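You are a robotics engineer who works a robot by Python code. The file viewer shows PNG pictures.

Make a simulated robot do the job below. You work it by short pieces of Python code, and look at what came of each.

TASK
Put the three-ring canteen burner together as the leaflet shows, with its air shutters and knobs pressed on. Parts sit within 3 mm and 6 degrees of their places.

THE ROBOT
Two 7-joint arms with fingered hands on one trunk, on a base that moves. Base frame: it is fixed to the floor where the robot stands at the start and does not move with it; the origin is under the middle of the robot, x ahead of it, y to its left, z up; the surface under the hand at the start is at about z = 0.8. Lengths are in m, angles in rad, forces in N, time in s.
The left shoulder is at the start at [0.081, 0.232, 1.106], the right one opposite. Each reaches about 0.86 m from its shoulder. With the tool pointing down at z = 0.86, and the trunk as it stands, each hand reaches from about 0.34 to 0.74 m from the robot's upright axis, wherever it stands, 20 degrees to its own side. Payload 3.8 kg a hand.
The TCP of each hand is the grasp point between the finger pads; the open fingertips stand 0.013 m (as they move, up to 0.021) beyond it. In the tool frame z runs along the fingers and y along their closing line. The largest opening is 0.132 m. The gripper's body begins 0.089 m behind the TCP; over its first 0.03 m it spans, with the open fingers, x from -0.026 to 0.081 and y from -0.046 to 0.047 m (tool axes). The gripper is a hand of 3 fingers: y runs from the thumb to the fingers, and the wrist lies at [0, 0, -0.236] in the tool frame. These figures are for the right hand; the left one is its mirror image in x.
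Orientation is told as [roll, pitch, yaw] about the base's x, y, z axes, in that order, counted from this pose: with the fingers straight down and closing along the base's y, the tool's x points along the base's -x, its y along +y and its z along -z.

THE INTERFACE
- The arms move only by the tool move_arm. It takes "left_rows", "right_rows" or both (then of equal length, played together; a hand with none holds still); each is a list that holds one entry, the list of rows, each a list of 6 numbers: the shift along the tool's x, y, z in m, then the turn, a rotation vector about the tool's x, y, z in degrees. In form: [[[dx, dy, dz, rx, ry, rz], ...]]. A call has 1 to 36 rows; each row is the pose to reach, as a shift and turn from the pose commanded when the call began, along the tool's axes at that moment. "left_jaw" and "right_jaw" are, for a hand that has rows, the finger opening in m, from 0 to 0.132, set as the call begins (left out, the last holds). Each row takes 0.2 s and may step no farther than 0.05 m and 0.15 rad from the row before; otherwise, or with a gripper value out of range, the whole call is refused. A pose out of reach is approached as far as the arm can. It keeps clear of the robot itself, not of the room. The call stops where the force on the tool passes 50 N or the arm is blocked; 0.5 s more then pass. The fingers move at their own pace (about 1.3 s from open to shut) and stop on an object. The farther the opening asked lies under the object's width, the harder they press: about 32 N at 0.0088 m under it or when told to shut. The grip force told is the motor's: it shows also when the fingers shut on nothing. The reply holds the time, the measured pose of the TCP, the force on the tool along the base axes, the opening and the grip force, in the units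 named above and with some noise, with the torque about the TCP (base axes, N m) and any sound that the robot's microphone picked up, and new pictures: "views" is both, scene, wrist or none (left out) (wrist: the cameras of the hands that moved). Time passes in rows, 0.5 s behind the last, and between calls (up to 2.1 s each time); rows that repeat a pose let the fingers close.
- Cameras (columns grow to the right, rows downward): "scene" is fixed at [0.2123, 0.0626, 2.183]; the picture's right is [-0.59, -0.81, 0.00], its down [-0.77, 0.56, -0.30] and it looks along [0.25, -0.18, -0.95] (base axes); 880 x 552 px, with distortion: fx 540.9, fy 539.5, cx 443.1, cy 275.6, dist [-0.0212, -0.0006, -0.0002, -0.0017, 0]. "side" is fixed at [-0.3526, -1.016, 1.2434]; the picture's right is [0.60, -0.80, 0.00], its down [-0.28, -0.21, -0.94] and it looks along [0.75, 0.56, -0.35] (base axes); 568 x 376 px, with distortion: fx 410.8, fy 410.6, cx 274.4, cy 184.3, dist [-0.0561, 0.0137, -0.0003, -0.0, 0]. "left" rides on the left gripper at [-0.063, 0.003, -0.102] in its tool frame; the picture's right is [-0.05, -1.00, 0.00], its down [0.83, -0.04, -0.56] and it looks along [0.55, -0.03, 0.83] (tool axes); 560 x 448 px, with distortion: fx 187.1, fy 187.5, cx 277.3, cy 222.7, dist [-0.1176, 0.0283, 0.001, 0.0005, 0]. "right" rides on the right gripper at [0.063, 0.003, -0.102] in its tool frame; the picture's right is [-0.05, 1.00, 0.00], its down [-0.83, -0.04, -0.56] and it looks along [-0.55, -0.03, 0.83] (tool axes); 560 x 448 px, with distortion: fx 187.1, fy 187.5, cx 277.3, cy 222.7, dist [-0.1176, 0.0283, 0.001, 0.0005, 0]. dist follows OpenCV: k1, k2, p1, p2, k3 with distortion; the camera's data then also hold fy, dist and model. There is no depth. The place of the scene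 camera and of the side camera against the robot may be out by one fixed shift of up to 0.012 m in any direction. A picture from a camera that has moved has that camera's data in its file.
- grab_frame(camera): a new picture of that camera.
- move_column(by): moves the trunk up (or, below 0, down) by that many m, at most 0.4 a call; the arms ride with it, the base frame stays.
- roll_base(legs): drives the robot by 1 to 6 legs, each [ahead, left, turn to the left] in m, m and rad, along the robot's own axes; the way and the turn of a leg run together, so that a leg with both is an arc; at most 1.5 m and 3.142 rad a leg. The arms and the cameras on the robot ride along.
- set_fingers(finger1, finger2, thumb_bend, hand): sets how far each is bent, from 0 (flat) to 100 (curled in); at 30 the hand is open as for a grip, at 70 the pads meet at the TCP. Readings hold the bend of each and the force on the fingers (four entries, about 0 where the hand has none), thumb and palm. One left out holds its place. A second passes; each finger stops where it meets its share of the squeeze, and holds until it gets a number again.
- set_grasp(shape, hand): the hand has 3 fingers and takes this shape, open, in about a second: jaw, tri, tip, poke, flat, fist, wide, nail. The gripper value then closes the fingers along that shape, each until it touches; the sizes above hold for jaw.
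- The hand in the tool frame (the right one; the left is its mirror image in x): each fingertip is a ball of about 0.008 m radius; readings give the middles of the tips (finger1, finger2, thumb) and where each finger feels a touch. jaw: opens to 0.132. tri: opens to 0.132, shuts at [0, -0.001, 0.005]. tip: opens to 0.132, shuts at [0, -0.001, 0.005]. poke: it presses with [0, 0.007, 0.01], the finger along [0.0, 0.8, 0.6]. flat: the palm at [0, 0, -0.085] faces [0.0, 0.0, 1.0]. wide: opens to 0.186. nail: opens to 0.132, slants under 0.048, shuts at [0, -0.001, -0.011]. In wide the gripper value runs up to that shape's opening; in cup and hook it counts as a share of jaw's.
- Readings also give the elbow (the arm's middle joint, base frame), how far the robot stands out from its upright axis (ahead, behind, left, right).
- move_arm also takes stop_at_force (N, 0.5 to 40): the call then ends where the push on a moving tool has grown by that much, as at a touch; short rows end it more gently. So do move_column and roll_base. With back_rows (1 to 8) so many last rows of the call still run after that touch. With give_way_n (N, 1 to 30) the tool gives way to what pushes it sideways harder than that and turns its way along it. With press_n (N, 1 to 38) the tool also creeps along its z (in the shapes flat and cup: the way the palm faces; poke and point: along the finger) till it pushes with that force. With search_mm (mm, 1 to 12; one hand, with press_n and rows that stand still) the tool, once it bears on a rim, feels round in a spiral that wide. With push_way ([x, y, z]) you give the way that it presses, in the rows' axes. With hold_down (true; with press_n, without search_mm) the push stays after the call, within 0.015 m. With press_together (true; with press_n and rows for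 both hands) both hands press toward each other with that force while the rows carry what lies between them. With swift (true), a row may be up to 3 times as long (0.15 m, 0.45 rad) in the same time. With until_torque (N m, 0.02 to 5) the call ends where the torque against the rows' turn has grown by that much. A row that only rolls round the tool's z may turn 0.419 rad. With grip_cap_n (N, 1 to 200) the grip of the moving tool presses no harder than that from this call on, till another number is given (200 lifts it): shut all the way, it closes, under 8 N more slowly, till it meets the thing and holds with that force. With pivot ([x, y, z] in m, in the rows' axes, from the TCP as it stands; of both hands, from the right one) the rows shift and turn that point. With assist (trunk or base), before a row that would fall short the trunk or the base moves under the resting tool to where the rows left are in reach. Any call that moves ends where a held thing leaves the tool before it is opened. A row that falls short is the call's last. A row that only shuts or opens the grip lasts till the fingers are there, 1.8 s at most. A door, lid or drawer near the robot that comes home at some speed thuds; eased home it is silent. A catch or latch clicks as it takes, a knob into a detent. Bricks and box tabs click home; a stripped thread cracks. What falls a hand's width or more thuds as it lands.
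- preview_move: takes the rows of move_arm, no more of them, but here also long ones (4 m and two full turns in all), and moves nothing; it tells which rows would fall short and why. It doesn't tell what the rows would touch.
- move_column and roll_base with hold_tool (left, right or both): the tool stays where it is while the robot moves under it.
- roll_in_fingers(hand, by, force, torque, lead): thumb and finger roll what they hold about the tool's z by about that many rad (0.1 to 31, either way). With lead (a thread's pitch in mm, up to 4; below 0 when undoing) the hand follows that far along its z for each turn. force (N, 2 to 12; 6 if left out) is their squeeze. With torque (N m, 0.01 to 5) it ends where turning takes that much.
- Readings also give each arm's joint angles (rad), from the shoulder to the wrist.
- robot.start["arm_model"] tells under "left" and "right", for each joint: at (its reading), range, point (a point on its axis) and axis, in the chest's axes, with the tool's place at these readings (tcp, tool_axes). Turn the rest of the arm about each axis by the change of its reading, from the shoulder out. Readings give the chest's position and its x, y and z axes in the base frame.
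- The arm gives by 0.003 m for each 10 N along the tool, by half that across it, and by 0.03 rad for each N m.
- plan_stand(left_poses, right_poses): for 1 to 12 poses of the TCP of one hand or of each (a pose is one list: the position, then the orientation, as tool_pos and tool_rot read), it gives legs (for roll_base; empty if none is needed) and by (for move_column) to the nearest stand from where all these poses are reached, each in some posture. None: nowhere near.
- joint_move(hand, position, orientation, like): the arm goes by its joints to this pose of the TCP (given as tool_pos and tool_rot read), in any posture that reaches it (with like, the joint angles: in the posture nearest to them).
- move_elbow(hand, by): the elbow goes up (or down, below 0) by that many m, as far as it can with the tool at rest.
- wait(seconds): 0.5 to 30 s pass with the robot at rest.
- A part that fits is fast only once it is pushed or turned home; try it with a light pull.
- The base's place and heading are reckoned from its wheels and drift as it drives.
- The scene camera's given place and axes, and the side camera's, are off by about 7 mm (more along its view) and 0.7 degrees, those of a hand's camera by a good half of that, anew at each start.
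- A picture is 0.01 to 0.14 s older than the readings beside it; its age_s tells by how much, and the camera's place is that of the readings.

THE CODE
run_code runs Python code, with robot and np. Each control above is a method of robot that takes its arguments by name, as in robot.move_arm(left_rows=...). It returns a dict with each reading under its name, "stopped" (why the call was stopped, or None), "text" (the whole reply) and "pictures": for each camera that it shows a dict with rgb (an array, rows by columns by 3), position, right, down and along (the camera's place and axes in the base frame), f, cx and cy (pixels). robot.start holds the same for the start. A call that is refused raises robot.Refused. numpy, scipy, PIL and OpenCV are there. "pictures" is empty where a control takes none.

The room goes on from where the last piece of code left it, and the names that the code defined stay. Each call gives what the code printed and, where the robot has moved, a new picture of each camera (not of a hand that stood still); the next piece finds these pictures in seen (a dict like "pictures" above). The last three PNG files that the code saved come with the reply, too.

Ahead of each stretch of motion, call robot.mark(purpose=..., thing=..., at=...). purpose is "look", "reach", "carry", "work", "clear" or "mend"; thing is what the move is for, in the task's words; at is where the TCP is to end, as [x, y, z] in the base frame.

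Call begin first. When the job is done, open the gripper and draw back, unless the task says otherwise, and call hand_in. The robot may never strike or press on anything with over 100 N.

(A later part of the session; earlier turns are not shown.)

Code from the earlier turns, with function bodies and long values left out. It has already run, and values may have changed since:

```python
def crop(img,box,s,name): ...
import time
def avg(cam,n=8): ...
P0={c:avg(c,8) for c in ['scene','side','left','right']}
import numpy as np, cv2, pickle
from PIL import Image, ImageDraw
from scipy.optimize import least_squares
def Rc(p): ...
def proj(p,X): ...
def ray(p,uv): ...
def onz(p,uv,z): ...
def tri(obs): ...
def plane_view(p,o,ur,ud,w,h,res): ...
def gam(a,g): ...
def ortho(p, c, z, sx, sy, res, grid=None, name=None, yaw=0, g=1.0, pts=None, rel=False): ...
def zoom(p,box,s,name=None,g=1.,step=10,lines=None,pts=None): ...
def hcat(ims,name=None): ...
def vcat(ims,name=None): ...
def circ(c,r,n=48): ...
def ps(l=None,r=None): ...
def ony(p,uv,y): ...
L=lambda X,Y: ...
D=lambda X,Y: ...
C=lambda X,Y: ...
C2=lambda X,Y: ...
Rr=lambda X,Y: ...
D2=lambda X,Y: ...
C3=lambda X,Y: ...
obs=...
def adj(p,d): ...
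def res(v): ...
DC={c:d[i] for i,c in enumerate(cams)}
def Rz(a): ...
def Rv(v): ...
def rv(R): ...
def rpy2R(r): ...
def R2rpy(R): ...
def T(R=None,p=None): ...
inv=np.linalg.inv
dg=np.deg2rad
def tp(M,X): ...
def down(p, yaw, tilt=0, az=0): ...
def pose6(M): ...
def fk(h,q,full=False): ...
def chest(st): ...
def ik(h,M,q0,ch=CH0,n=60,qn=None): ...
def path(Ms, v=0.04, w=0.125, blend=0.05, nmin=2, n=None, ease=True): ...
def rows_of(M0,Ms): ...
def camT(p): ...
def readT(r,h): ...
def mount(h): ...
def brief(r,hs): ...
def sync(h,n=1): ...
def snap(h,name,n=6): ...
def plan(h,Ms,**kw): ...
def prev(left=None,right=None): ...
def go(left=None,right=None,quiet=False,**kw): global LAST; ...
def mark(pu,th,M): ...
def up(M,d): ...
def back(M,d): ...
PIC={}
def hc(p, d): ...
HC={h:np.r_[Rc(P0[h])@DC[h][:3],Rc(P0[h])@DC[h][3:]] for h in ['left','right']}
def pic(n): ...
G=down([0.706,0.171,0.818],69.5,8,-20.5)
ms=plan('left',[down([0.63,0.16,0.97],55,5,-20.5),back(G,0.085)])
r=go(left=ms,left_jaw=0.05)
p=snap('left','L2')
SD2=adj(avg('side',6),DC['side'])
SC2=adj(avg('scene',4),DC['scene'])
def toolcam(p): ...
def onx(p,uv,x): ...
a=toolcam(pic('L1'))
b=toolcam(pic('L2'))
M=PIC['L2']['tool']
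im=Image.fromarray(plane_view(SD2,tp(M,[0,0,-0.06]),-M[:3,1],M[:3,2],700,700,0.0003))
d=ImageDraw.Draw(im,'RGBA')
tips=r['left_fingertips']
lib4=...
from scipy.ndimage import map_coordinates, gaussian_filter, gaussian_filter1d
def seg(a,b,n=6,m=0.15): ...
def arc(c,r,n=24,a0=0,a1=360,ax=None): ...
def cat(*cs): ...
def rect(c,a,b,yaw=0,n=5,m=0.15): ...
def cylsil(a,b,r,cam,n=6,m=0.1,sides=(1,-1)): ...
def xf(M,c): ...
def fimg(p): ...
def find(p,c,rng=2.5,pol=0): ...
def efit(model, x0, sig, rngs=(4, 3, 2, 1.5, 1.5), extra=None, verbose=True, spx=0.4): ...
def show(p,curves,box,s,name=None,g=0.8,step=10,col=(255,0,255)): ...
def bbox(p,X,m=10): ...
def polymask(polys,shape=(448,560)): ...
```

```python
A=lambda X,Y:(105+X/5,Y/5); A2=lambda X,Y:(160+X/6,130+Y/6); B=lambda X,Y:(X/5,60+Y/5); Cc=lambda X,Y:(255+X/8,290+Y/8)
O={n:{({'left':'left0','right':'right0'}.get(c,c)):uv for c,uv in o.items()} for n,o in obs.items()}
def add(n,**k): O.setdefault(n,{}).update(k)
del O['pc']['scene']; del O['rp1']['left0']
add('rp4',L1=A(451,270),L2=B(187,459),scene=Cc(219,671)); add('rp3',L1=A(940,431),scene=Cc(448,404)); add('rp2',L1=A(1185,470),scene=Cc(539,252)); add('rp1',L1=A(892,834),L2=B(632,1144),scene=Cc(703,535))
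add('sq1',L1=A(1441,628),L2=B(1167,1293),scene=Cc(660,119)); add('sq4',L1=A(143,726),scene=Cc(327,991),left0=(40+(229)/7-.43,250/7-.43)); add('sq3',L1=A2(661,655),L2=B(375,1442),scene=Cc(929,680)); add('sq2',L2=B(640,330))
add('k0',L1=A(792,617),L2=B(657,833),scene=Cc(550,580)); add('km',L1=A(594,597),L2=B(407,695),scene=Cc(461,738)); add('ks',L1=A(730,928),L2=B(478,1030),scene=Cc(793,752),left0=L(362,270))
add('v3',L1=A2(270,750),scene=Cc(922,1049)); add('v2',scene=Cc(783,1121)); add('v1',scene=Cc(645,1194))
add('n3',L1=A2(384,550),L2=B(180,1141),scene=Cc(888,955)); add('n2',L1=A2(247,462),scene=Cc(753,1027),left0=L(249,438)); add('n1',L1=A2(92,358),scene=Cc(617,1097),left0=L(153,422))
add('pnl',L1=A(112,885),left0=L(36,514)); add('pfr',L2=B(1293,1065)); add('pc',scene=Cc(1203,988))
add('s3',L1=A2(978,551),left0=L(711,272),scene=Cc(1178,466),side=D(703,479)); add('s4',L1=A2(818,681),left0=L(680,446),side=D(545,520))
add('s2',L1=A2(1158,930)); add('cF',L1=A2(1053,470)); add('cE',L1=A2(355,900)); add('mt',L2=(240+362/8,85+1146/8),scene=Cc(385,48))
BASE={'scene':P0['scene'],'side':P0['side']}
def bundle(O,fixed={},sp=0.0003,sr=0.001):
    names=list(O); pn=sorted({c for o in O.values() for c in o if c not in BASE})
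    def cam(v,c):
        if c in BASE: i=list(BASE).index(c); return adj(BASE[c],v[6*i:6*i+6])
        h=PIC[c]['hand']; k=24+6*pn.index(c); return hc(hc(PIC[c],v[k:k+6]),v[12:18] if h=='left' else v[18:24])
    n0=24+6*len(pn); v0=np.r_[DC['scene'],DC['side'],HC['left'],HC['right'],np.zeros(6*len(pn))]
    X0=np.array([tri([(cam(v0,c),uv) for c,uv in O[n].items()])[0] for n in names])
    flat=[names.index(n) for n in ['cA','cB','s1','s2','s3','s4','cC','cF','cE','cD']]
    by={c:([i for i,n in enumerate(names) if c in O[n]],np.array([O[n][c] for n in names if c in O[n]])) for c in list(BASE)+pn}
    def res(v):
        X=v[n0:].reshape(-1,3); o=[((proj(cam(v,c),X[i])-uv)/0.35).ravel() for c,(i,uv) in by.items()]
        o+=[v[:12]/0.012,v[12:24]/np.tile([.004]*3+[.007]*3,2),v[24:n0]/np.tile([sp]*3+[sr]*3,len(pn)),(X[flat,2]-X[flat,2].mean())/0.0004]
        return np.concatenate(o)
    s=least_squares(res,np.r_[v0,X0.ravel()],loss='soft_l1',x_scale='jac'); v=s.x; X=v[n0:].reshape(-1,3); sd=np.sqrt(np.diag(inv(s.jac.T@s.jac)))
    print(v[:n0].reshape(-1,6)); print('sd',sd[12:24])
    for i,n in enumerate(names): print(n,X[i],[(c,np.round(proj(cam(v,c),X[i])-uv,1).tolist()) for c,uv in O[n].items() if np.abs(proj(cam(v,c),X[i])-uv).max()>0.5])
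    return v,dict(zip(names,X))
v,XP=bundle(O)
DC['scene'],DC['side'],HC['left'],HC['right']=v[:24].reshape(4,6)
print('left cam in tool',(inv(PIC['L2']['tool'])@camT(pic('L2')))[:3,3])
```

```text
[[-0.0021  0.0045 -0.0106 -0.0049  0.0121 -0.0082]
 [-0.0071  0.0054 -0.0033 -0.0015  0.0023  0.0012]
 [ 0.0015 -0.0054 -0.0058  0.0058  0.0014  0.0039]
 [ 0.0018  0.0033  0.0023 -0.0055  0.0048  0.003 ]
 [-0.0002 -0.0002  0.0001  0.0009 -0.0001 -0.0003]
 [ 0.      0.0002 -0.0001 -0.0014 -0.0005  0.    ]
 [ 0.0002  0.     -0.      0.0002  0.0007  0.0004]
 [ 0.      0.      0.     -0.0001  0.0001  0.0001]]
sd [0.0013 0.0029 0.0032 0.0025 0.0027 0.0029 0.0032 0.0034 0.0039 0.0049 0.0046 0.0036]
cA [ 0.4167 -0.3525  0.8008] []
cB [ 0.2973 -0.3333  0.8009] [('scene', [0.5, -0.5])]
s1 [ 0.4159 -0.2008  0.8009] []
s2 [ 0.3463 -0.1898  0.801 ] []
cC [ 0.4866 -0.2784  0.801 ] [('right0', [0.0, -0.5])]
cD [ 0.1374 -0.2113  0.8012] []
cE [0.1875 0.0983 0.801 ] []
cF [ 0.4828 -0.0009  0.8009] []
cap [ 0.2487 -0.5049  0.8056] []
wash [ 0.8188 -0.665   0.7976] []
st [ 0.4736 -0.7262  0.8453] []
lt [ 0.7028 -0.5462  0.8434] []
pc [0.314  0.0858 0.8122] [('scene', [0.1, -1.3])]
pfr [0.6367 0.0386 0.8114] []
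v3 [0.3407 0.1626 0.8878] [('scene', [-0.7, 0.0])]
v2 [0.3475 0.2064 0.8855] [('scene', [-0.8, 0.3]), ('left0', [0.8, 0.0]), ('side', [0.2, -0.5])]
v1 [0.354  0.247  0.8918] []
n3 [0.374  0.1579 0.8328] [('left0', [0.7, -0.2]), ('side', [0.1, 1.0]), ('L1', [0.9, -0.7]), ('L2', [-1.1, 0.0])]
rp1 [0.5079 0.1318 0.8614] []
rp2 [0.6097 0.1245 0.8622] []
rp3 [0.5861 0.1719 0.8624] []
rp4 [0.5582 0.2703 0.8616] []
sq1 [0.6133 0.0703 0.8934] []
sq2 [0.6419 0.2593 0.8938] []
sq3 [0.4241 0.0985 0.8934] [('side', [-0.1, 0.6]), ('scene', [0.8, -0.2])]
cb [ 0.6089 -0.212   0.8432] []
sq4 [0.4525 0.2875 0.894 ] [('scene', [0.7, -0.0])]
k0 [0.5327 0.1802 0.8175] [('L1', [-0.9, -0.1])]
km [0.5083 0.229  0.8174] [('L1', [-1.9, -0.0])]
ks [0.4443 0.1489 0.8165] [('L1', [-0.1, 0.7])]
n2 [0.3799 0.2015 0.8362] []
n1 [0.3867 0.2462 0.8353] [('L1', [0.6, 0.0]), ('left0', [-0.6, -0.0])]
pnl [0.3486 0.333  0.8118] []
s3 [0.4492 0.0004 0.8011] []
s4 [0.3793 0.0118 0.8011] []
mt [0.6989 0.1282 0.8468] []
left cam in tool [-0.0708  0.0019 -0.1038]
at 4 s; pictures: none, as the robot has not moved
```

```python
lib5=r'''
def ballsil(c,r,cam,dirv,half=60,n=10):
    c=np.asarray(c,float); w=cam-c; D=np.linalg.norm(w); w/=D; e1=np.asarray(dirv,float); e1=e1-w*(e1@w); e1/=np.linalg.norm(e1); e2=np.cross(w,e1)
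    return arc(c+w*r*r/D,r*np.sqrt(1-(r/D)**2),n,-half,half,(e1,e2))
def plateT(x): return T(Rv([x.get('prx',0),x.get('pry',0),0])@Rz(x['pa']),[x['px'],x['py'],x['pz']])
def rposts(x): return [np.array([x['r%du'%i],x['r%dv'%i],x['hr']]) for i in (1,2,3,4)]
def qposts(x): return [(np.array([x['Rq']*np.cos(dg(a)),x['Rq']*np.sin(dg(a)),x['hq']]),a) for a in (-45,45,-135,135)]
def plate_curves(x,p,which):
    M=plateT(x); cam=tp(inv(M),p['position']); o=[]
    for i,c in enumerate(rposts(x)):
        if 'r%d'%(i+1) in which:
            o.append(('r%di'%(i+1),arc(c-[0,0,x['chr']],x['ri'],16)))
            o.append(('r%do'%(i+1),arc(c,x['ro'],16)))
            if np.hypot(*(cam-c)[:2])>0.04: o.append(('r%ds'%(i+1),cylsil(c-[0,0,0.004],c*[1,1,0]+[0,0,0.004],x['ro'],cam,5)))
    for i,(c,a) in enumerate(qposts(x)):
        if 'q%d'%(i+1) in which:
            o.append(('q%di'%(i+1),rect(c-[0,0,x['chq']],x['qi'],x['qi'],a,3,0.25)))
            R=Rz(dg(a)); P=[c+R@[sx*x['qo'],sy*x['qo'],0] for sx,sy in [(1,-1),(1,1),(-1,1),(-1,-1)]]
            N=[R@n for n in ([1,0,0],[0,1,0],[-1,0,0],[0,-1,0])]; vis=[(cam-c)@n>x['qo'] for n in N]
            for k in range(4):
                o.append(('q%do'%(i+1),seg(P[k]-[0,0,x['bq']],P[(k+1)%4]-[0,0,x['bq']],3,0.25)))
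                if vis[k]!=vis[k-1]: o.append(('q%ds'%(i+1),seg(P[k],P[k]*[1,1,0],6)))
                if vis[k]: o.append(('q%db'%(i+1),seg(P[k]*[1,1,0],P[(k+1)%4]*[1,1,0],3,0.25)))
    return [(n,p,xf(M,c),0) for n,c in o]
'''
open('lib5.py','w').write(lib5); exec(lib5)
c=np.mean([XP['sq%d'%i] for i in (1,2,3,4)],0); print(c)
pa=np.arctan2(*(XP['sq1']+XP['sq2']-XP['sq3']-XP['sq4'])[1::-1]); print(np.rad2deg(pa))
PM=dict(px=c[0],py=c[1],pz=0.8125,pa=pa,hr=0.0495,hq=0.0812,Rq=0.135,ri=0.0066,ro=0.0107,chr=0.002,qi=0.007,qo=0.012,chq=0.002,bq=0.001)
Mi=inv(plateT(PM))
for i in (1,2,3,4): u=tp(Mi,XP['rp%d'%i]); PM['r%du'%i],PM['r%dv'%i]=u[:2]
for n in XP:
    if n[0] in 'rkvnp' or n[:2]=='sq': u=tp(Mi,XP[n]); print(n,u,np.hypot(*u[:2]).round(4),np.rad2deg(np.arctan2(u[1],u[0])).round(1))
PIC['L2']['mask']=polymask([[(132,232),(165,222),(183,196),(228,190),(244,200),(247,236),(222,262),(208,280),(212,380),(120,380),(128,300)]])
W={'L1':['r1','r2','r3','r4','q1','q3','q4'],'L2':['r1','r4','q1','q2','q3'],'left0':['q3','q4']}
OPEN=[[-0.012,0.0743,0.0046],[0.012,0.0743,0.0046],[0,-0.0749,0.0038]]
TIPS={'L1':OPEN,'left0':OPEN,'L2':[[-0.012,0.0314,0.0052],[0.012,0.0314,0.0052],[0,-0.0329,0.003]]}
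def tipc(n,p):
    M=PIC[n]['tool']; cam=tp(inv(M),p['position']); t=TIPS[n]; o=[]
    if n=='L2': d=[(-0.3,-1,0.3),(0,-1,0.2),(-0.3,1,0.6)]
    else: d=[(-0.5,-0.4,0.8),None,(-0.5,0.4,0.8)]
    for c,r,dd in zip(t,(0.008,0.008,0.009),d):
        if dd: o.append(('tip',dict(p,mask=None),xf(M,ballsil(c,r,cam,dd,55,10)),0))
    return o
x0=dict(PM); sig=dict(px=.01,py=.01,pz=.01,pa=.02,hr=.003,hq=.003,Rq=.002,ri=.001,ro=.001,chr=.001,qi=.001,qo=.001,chq=.001,bq=.001)
for i in (1,2,3,4): sig['r%du'%i]=sig['r%dv'%i]=0.002
for k in range(6): x0['c%d'%k]=HC['left'][k]; sig['c%d'%k]=0.004 if k<3 else 0.007
for n in W:
    for k in range(6): x0[n+str(k)]=0; sig[n+str(k)]=0.0003 if k<3 else 0.001
def camx(x,n): return hc(hc(PIC[n],np.array([x[n+str(k)] for k in range(6)])),np.array([x['c%d'%k] for k in range(6)]))
def model(x):
    o=[]
    for n in W: o+=plate_curves(x,camx(x,n),W[n])+tipc(n,hc(PIC[n],np.array([x['c%d'%k] for k in range(6)])))
    return o
t=time.time(); y=efit(model,x0,sig,rngs=(3,2,1.5,1.2)); print(time.time()-t)
for n,box,s,f in [('L1',(105,30,420,260),5,'a.png'),('L2',(0,70,350,370),4.4,'b.png'),('left0',(50,0,400,240),4.4,'c.png')]:
    p=camx(y,n); show(p,[c[2] for c in plate_curves(y,p,W[n])+tipc(n,p)],box,s,f,g=0.7)
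```

```text
[0.533  0.1789 0.8936]
-8.469868672612026
pc [-0.2029 -0.1244 -0.0003] 0.238 -148.5
pfr [ 0.1233 -0.1235 -0.0011] 0.1745 -45.1
v3 [-0.1877 -0.0444  0.0753] 0.1929 -166.7
v2 [-0.1875 -0.0001  0.073 ] 0.1875 -180.0
v1 [-0.1871  0.041   0.0793] 0.1915 167.6
n3 [-0.1542 -0.0442  0.0203] 0.1604 -164.0
rp1 [-0.0179 -0.0503  0.0489] 0.0534 -109.6
rp2 [ 0.0839 -0.0425  0.0497] 0.094 -26.9
rp3 [0.0535 0.0009 0.0499] 0.0536 1.0
rp4 [0.0115 0.0941 0.0491] 0.0948 83.0
sq1 [ 0.0955 -0.0956  0.0809] 0.1351 -45.0
sq2 [0.0959 0.0956 0.0813] 0.1354 44.9
sq3 [-0.0958 -0.0956  0.0809] 0.1353 -135.1
sq4 [-0.0955  0.0956  0.0815] 0.1352 135.0
k0 [-0.0004  0.0013  0.005 ] 0.0013 108.9
km [-0.0317  0.046   0.0049] 0.0559 124.6
ks [-0.0833 -0.0427  0.004 ] 0.0936 -152.9
n2 [-0.1547 -0.0002  0.0237] 0.1547 -179.9
n1 [-0.1546  0.045   0.0228] 0.161 163.8
pnl [-0.2051  0.1252 -0.0007] 0.2403 148.6
px=0.5327(0.0003) py=0.1802(0.0003) pz=0.8160(0.0008) pa=-0.1496(0.0017) hr=0.0482(0.0006) hq=0.0810(0.0008) Rq=0.1330(0.0003) ri=0.0067(0.0001) ro=0.0108(0.0001) chr=0.0018(0.0003) qi=0.0066(0.0001) qo=0.0115(0.0001) chq=0.0015(0.0007) bq=0.0015(0.0007) r1u=-0.0175(0.0003) r1v=-0.0505(0.0003) r2u=0.0828(0.0004) r2v=-0.0422(0.0003) r3u=0.0537(0.0003) r3v=0.0005(0.0003) r4u=0.0116(0.0002) r4v=0.0933(0.0002) c0=0.0011(0.0003) c1=-0.0054(0.0002) c2=-0.0082(0.0004) c3=0.0041(0.0014) c4=-0.0002(0.0018) c5=0.0036(0.0012) L10=-0.0000(0.0002) L11=-0.0001(0.0003) L12=0.0002(0.0003) L13=0.0001(0.0009) L14=-0.0002(0.0009) L15=0.0004(0.0008) L20=0.0001(0.0003) L21=0.0001(0.0003) L22=-0.0002(0.0003) L23=0.0001(0.0009) L24=0.0000(0.0009) L25=-0.0002(0.0009) left00=0.0001(0.0003) left01=0.0000(0.0003) left02=0.0001(0.0003) left03=-0.0003(0.0009) left04=0.0005(0.0009) left05=0.0000(0.0009)
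  n 557 median px 0.31 in 0.7px 0.81
19.201433897018433
at 4 s; pictures: a.png, b.png, c.png
```

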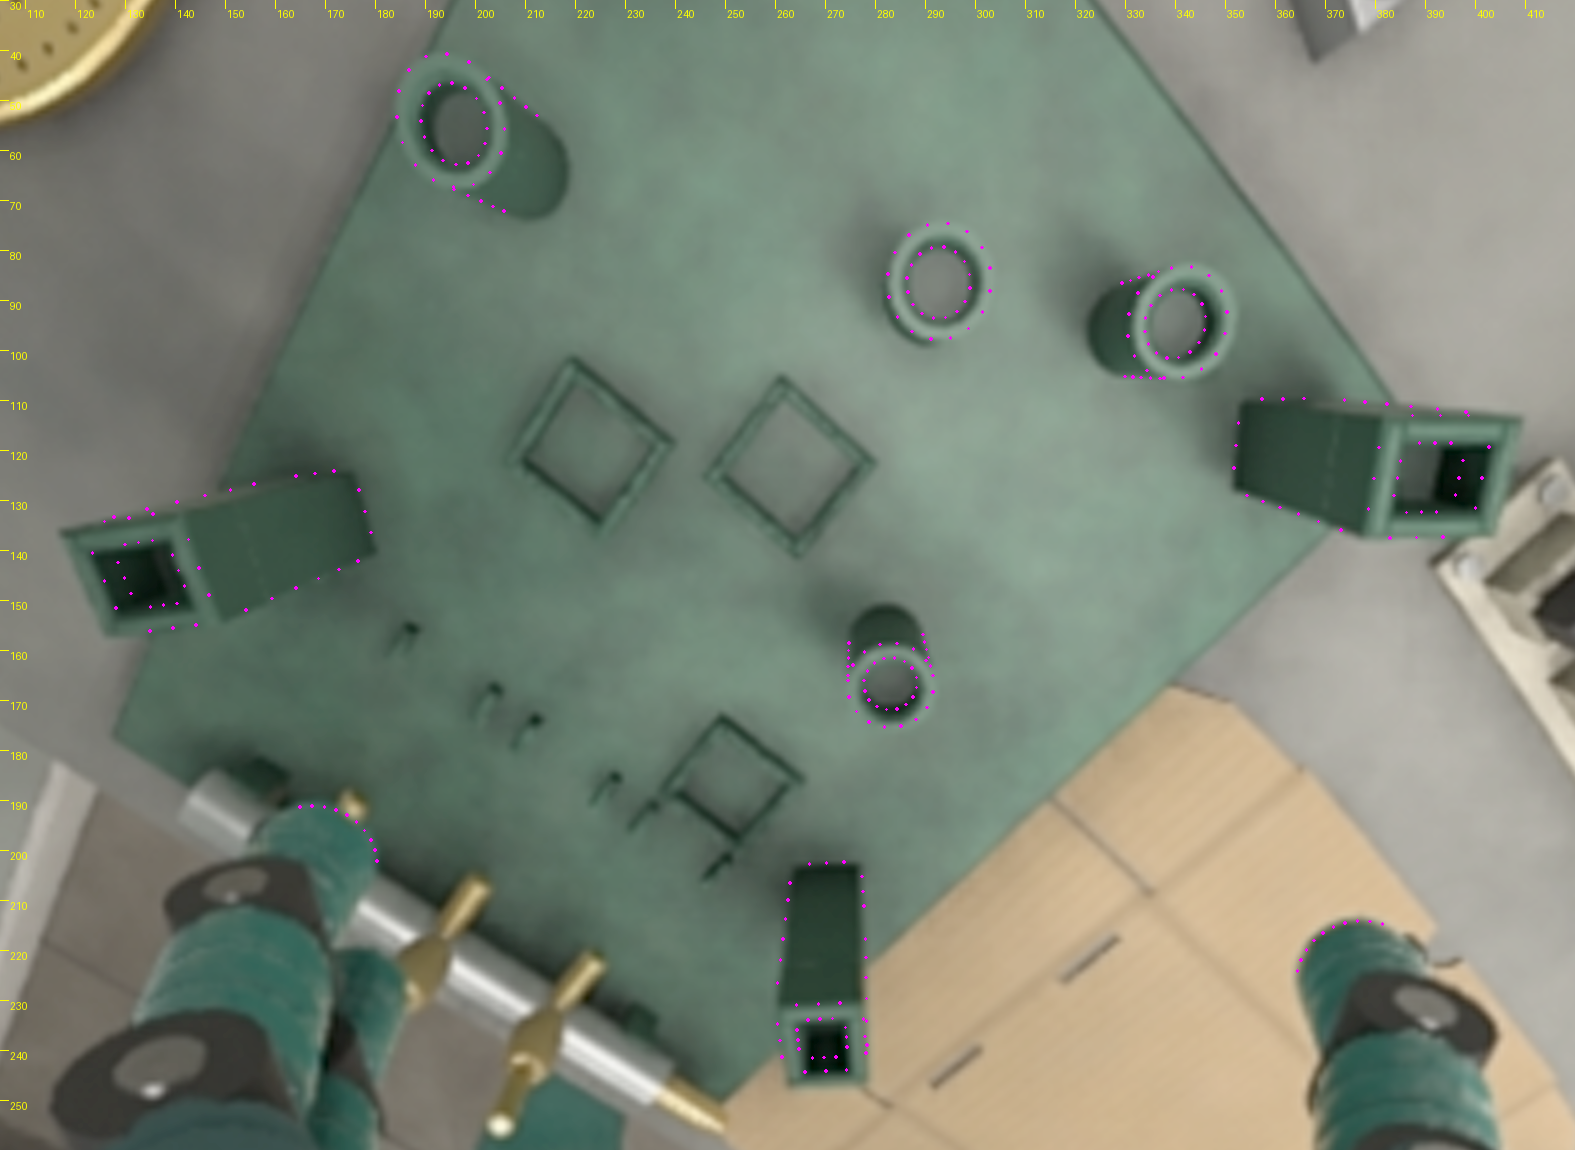

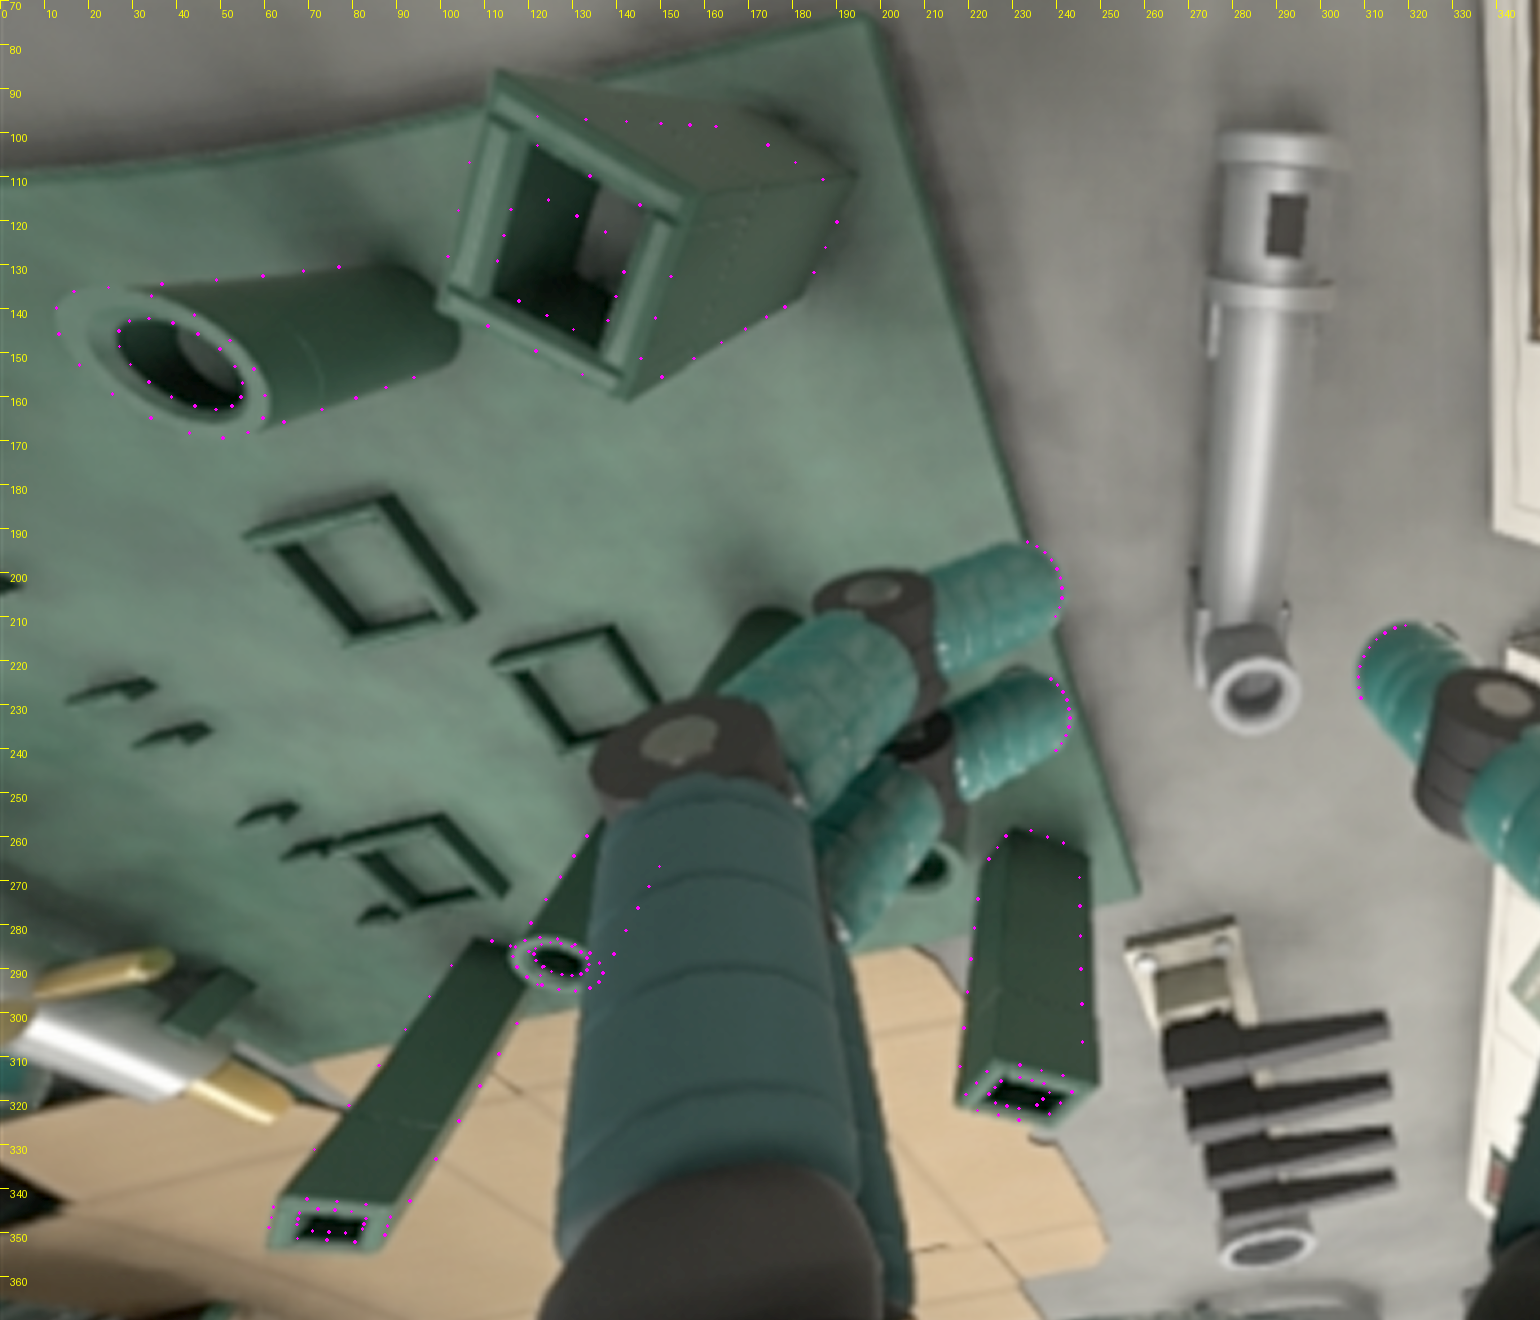

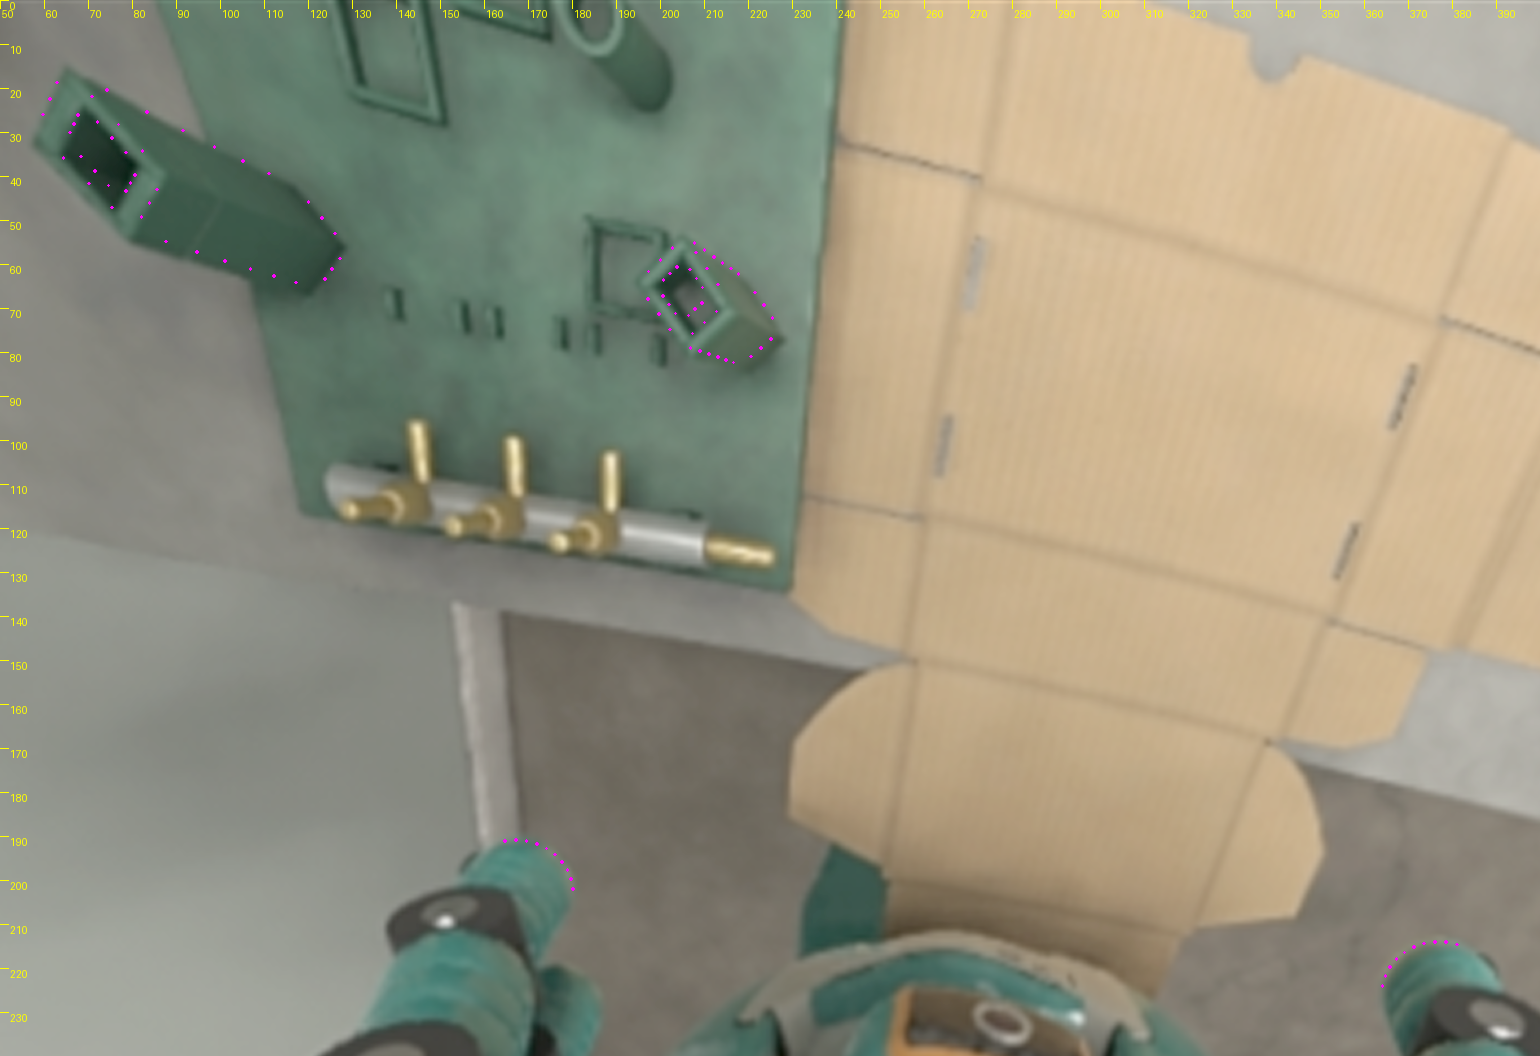

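```python
lib5b=r'''
def plate_curves(x,p,which):
    M=plateT(x); cam=tp(inv(M),p['position']); o=[]
    for i,c in enumerate(rposts(x)):
        if 'r%d'%(i+1) in which:
            o.append(('r%di'%(i+1),arc(c-[0,0,x['chr']],x['ri'],16),1))
            o.append(('r%do'%(i+1),arc(c,x['ro'],16),0))
            if np.hypot(*(p['position']-tp(plateT(PM),c))[:2])>0.04 or 1: o.append(('r%ds'%(i+1),cylsil(c-[0,0,0.012],c*[1,1,0]+[0,0,0.002],x['ro'],cam,5),0))
    for i,(c,a) in enumerate(qposts(x)):
        if 'q%d'%(i+1) in which:
            o.append(('q%di'%(i+1),rect(c-[0,0,x['chq']],x['qir'],x['qi'],a,3,0.25),1))
            R=Rz(dg(a)); P=[c+R@[sx*x['qor'],sy*x['qo'],0] for sx,sy in [(1,-1),(1,1),(-1,1),(-1,-1)]]
            N=[R@n for n in ([1,0,0],[0,1,0],[-1,0,0],[0,-1,0])]
            key=(p.get('name'),i)
            if key not in VIS or p.get('name') is None: VIS[key]=[(cam-c)@n>d for n,d in zip(N,[x['qor'],x['qo']]*2)]
            vis=VIS[key]
            for k in range(4):
                o.append(('q%do'%(i+1),seg(P[k]-[0,0,x['bq']],P[(k+1)%4]-[0,0,x['bq']],3,0.25),0))
                if vis[k]!=vis[k-1]: o.append(('q%ds'%(i+1),seg(P[k],P[k]*[1,1,0],6),0))
                if vis[k] and 'nob' not in which: o.append(('q%db'%(i+1),seg(P[k]*[1,1,0],P[(k+1)%4]*[1,1,0],3,0.25),0))
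    return [(n,p,xf(M,c),pol) for n,c,pol in o]
VIS={}
def pic(n): return dict(hc(PIC[n],HC[PIC[n]['hand']]),name=n)
'''
open('lib5.py','a').write(lib5b); exec(lib5b)
for n in PIC: PIC[n]['name']=n
x0.update({k:y[k] for k in PM}); x0.update(qir=0.009,qor=0.014,Rq=0.135); sig.update(qir=.001,qor=.001)
for k in range(6): x0['c%d'%k]=y['c%d'%k]
ex=lambda y:np.array([y['c%d'%k] for k in range(6)])/np.array([.005]*3+[.007]*3)
y=efit(model,x0,sig,rngs=(3,2,1.5,1.2,1.2))
for n,box,s,f in [('L1',(105,30,420,260),5,'a.png'),('L2',(0,70,350,370),4.4,'b.png')]:
    p=camx(y,n); show(p,[c[2] for c in plate_curves(y,p,W[n])+tipc(n,p)],box,s,f,g=0.7)
```

```text
px=0.5324(0.0003) py=0.1800(0.0003) pz=0.8164(0.0007) pa=-0.1502(0.0017) hr=0.0473(0.0005) hq=0.0810(0.0008) Rq=0.1354(0.0002) ri=0.0079(0.0001) ro=0.0110(0.0001) chr=0.0027(0.0003) qi=0.0065(0.0001) qo=0.0113(0.0001) chq=0.0015(0.0007) bq=0.0015(0.0007) r1u=-0.0184(0.0003) r1v=-0.0515(0.0003) r2u=0.0840(0.0003) r2v=-0.0431(0.0003) r3u=0.0544(0.0003) r3v=0.0003(0.0002) r4u=0.0115(0.0002) r4v=0.0935(0.0002) c0=0.0011(0.0003) c1=-0.0058(0.0002) c2=-0.0083(0.0004) c3=0.0018(0.0013) c4=-0.0006(0.0016) c5=0.0037(0.0012) L10=-0.0001(0.0002) L11=-0.0001(0.0003) L12=0.0002(0.0003) L13=0.0000(0.0009) L14=-0.0003(0.0009) L15=0.0006(0.0008) L20=0.0001(0.0003) L21=0.0001(0.0003) L22=-0.0002(0.0003) L23=-0.0001(0.0009) L24=0.0004(0.0009) L25=-0.0006(0.0009) left00=0.0000(0.0003) left01=-0.0000(0.0003) left02=0.0000(0.0003) left03=0.0000(0.0009) left04=0.0001(0.0009) left05=0.0003(0.0008) qir=0.0095(0.0001) qor=0.0142(0.0001)
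  n 584 median px 0.22 in 0.7px 0.91
at 4 s; pictures: a.png, b.png
```

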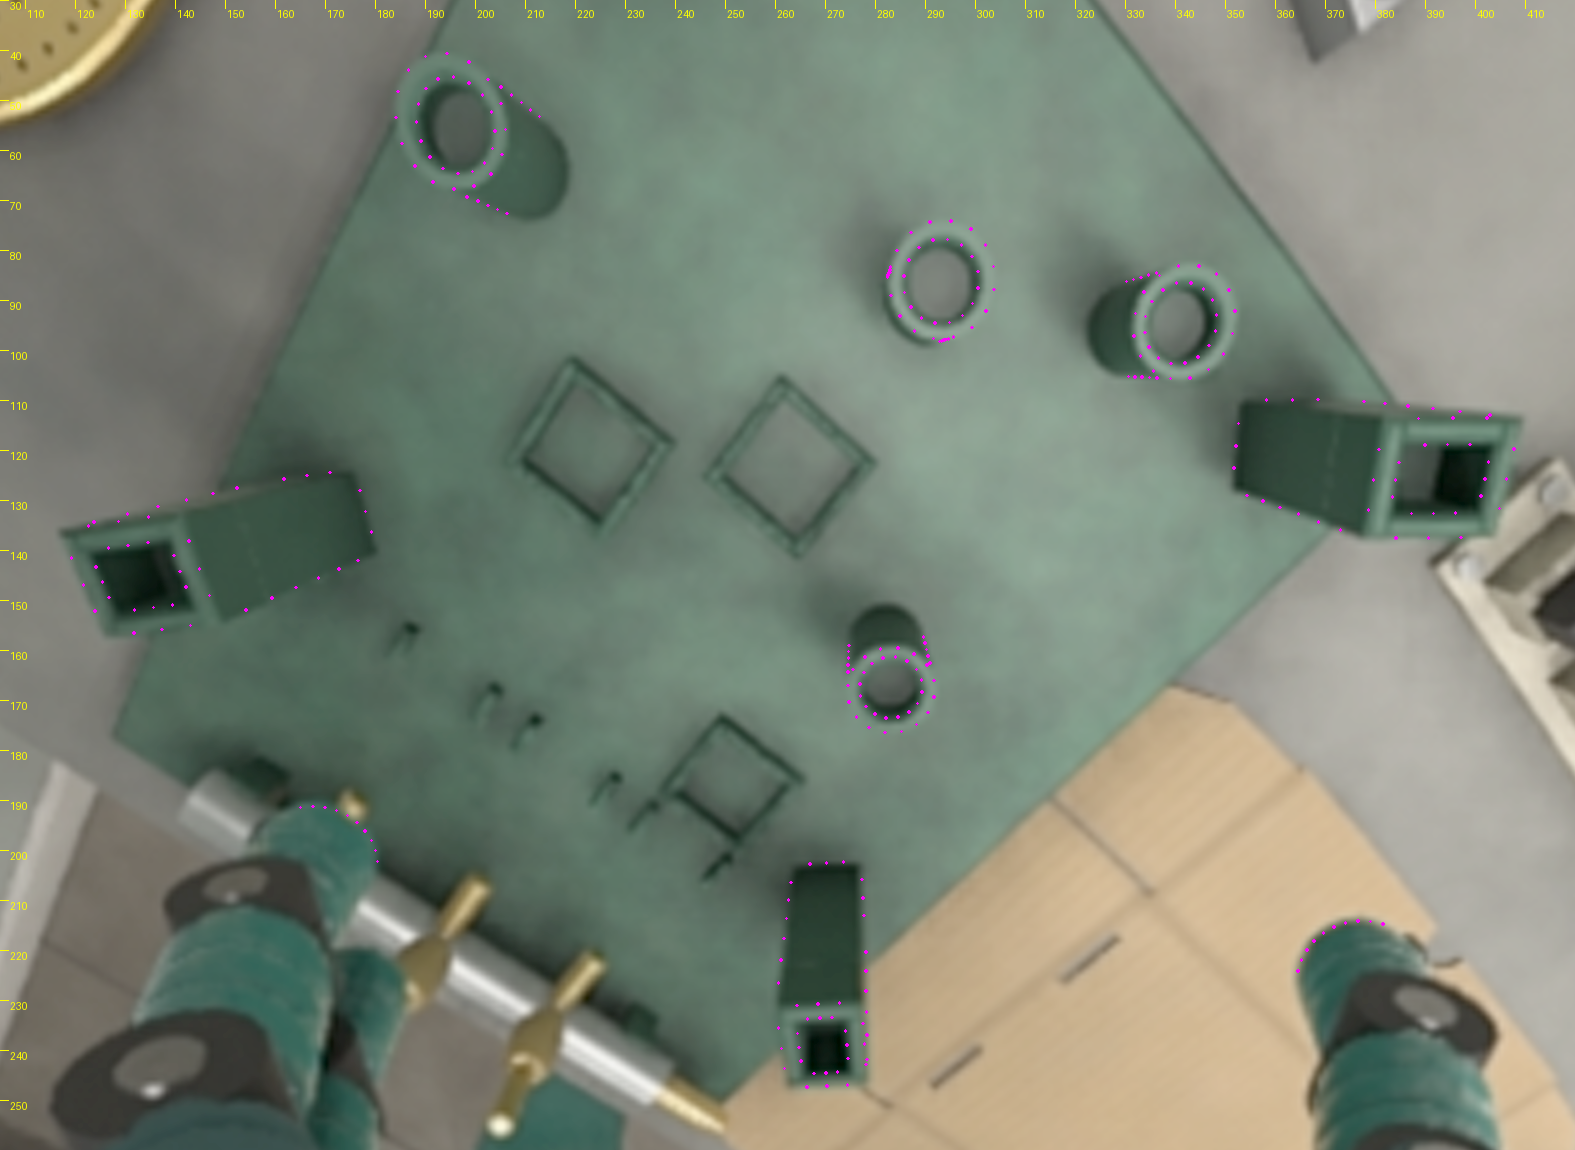

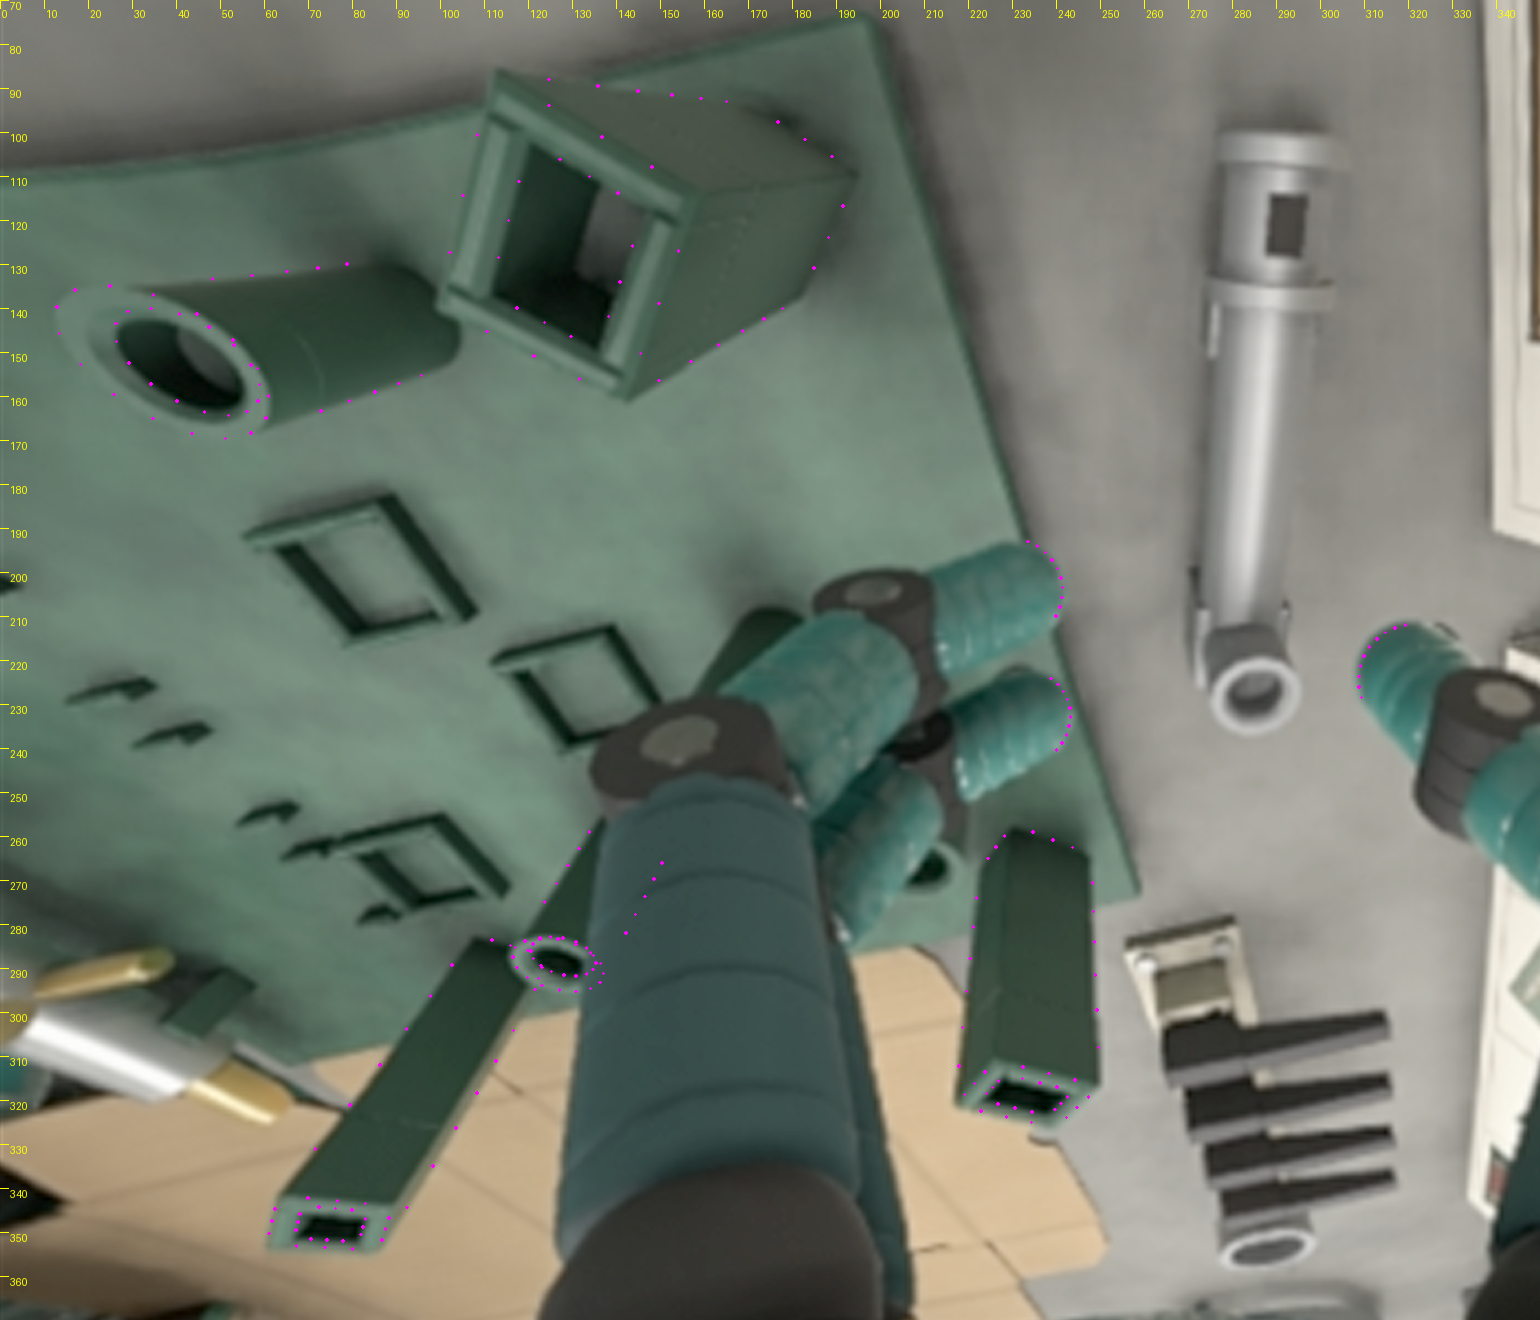

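```python
PM={k:y[k] for k in list(PM)+['qir','qor']}; HC['left']=np.array([y['c%d'%k] for k in range(6)])
# right tips
p=pic('right0'); M=PIC['right0']['tool']
def mtr(x):
    p=hc(PIC['right0'],np.array([x['c%d'%k] for k in range(6)])); cam=tp(inv(M),p['position'])
    return [('t',p,xf(M,ballsil(OPEN[1],0.008,cam,(0.5,-0.4,0.8),55,10)),0),('t',p,xf(M,ballsil(OPEN[0],0.008,cam,(0.3,-0.8,0.8),45,8)),0),('t',p,xf(M,ballsil(OPEN[2],0.009,cam,(0.5,0.4,0.8),55,10)),0)]
yr=efit(mtr,{'c%d'%k:0 for k in range(6)},{'c%d'%k:(0.006 if k<3 else 0.004) for k in range(6)},rngs=(10,8,5,3,2,1.5))
HCr=np.array([yr['c%d'%k] for k in range(6)])
show(hc(PIC['right0'],HCr),[c[2] for c in mtr(yr)],(130,160,420,260),5,'c.png')
a=toolcam(pic('L1')); b=toolcam(pic('L2'))
for nm,c,uv,x in [('PIP',a,(137,243),-0.023),('DIP',a,(153,207),-0.0215),('tPIP',a,(397,266),-0.012),('tDIP',a,(390,231),-0.010),('PIP',b,(155,239),-0.023),('DIP',b,(199,204),-0.0215),('tPIP',b,(392,264),-0.012),('tDIP',b,(342,229),-0.010)]:
    print(nm,onx(c,uv,x))
X,e=tri([(pic('L2'),O['mt']['L2']),(pic('L1'),A(1457,12))]); print(X,e)
X1,e=tri([(pic('L2'),(240+255/8,85+1130/8)),(pic('L1'),A(1361,181))]); print(X1,e)
print(onz(pic('L1'),A(1313,211),0.803),onz(pic('L1'),A(1280,98),0.803),onz(pic('L1'),A(1361,181),0.83),onz(pic('L1'),A(1322,55),0.83))
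ortho(pic('L2'),(0.715,0.18),0.822,0.16,0.06,0.00013,0.01,'a.png',yaw=dg(-110.5))
zoom(pic('L1'),(350,0,420,50),14,'b.png')
```

```text
c0=0.0031(0.0007) c1=0.0030(0.0005) c2=-0.0008(0.0004) c3=-0.0004(0.0040) c4=0.0004(0.0039) c5=0.0014(0.0022)
  n 28 median px 0.12 in 0.7px 0.79
PIP [-0.023   0.0577 -0.0504]
DIP [-0.0215  0.0695 -0.0181]
tPIP [-0.012  -0.0572 -0.0474]
tDIP [-0.01   -0.0709 -0.0159]
PIP [-0.023   0.0514 -0.0472]
DIP [-0.0215  0.0444 -0.013 ]
tPIP [-0.012  -0.0553 -0.0461]
tDIP [-0.01   -0.0397 -0.0157]
[0.6982 0.1296 0.8483] [array([-0.04, -0.02]), array([0.03, 0.01])]
[0.6834 0.1218 0.8255] [array([-0.06, -0.04]), array([0.06, 0.01])]
[0.6828 0.1227 0.803 ] [0.6925 0.1442 0.803 ] [0.6814 0.1228 0.83  ] [0.6897 0.1447 0.83  ]
at 4 s; pictures: c.png, a.png, b.png
```

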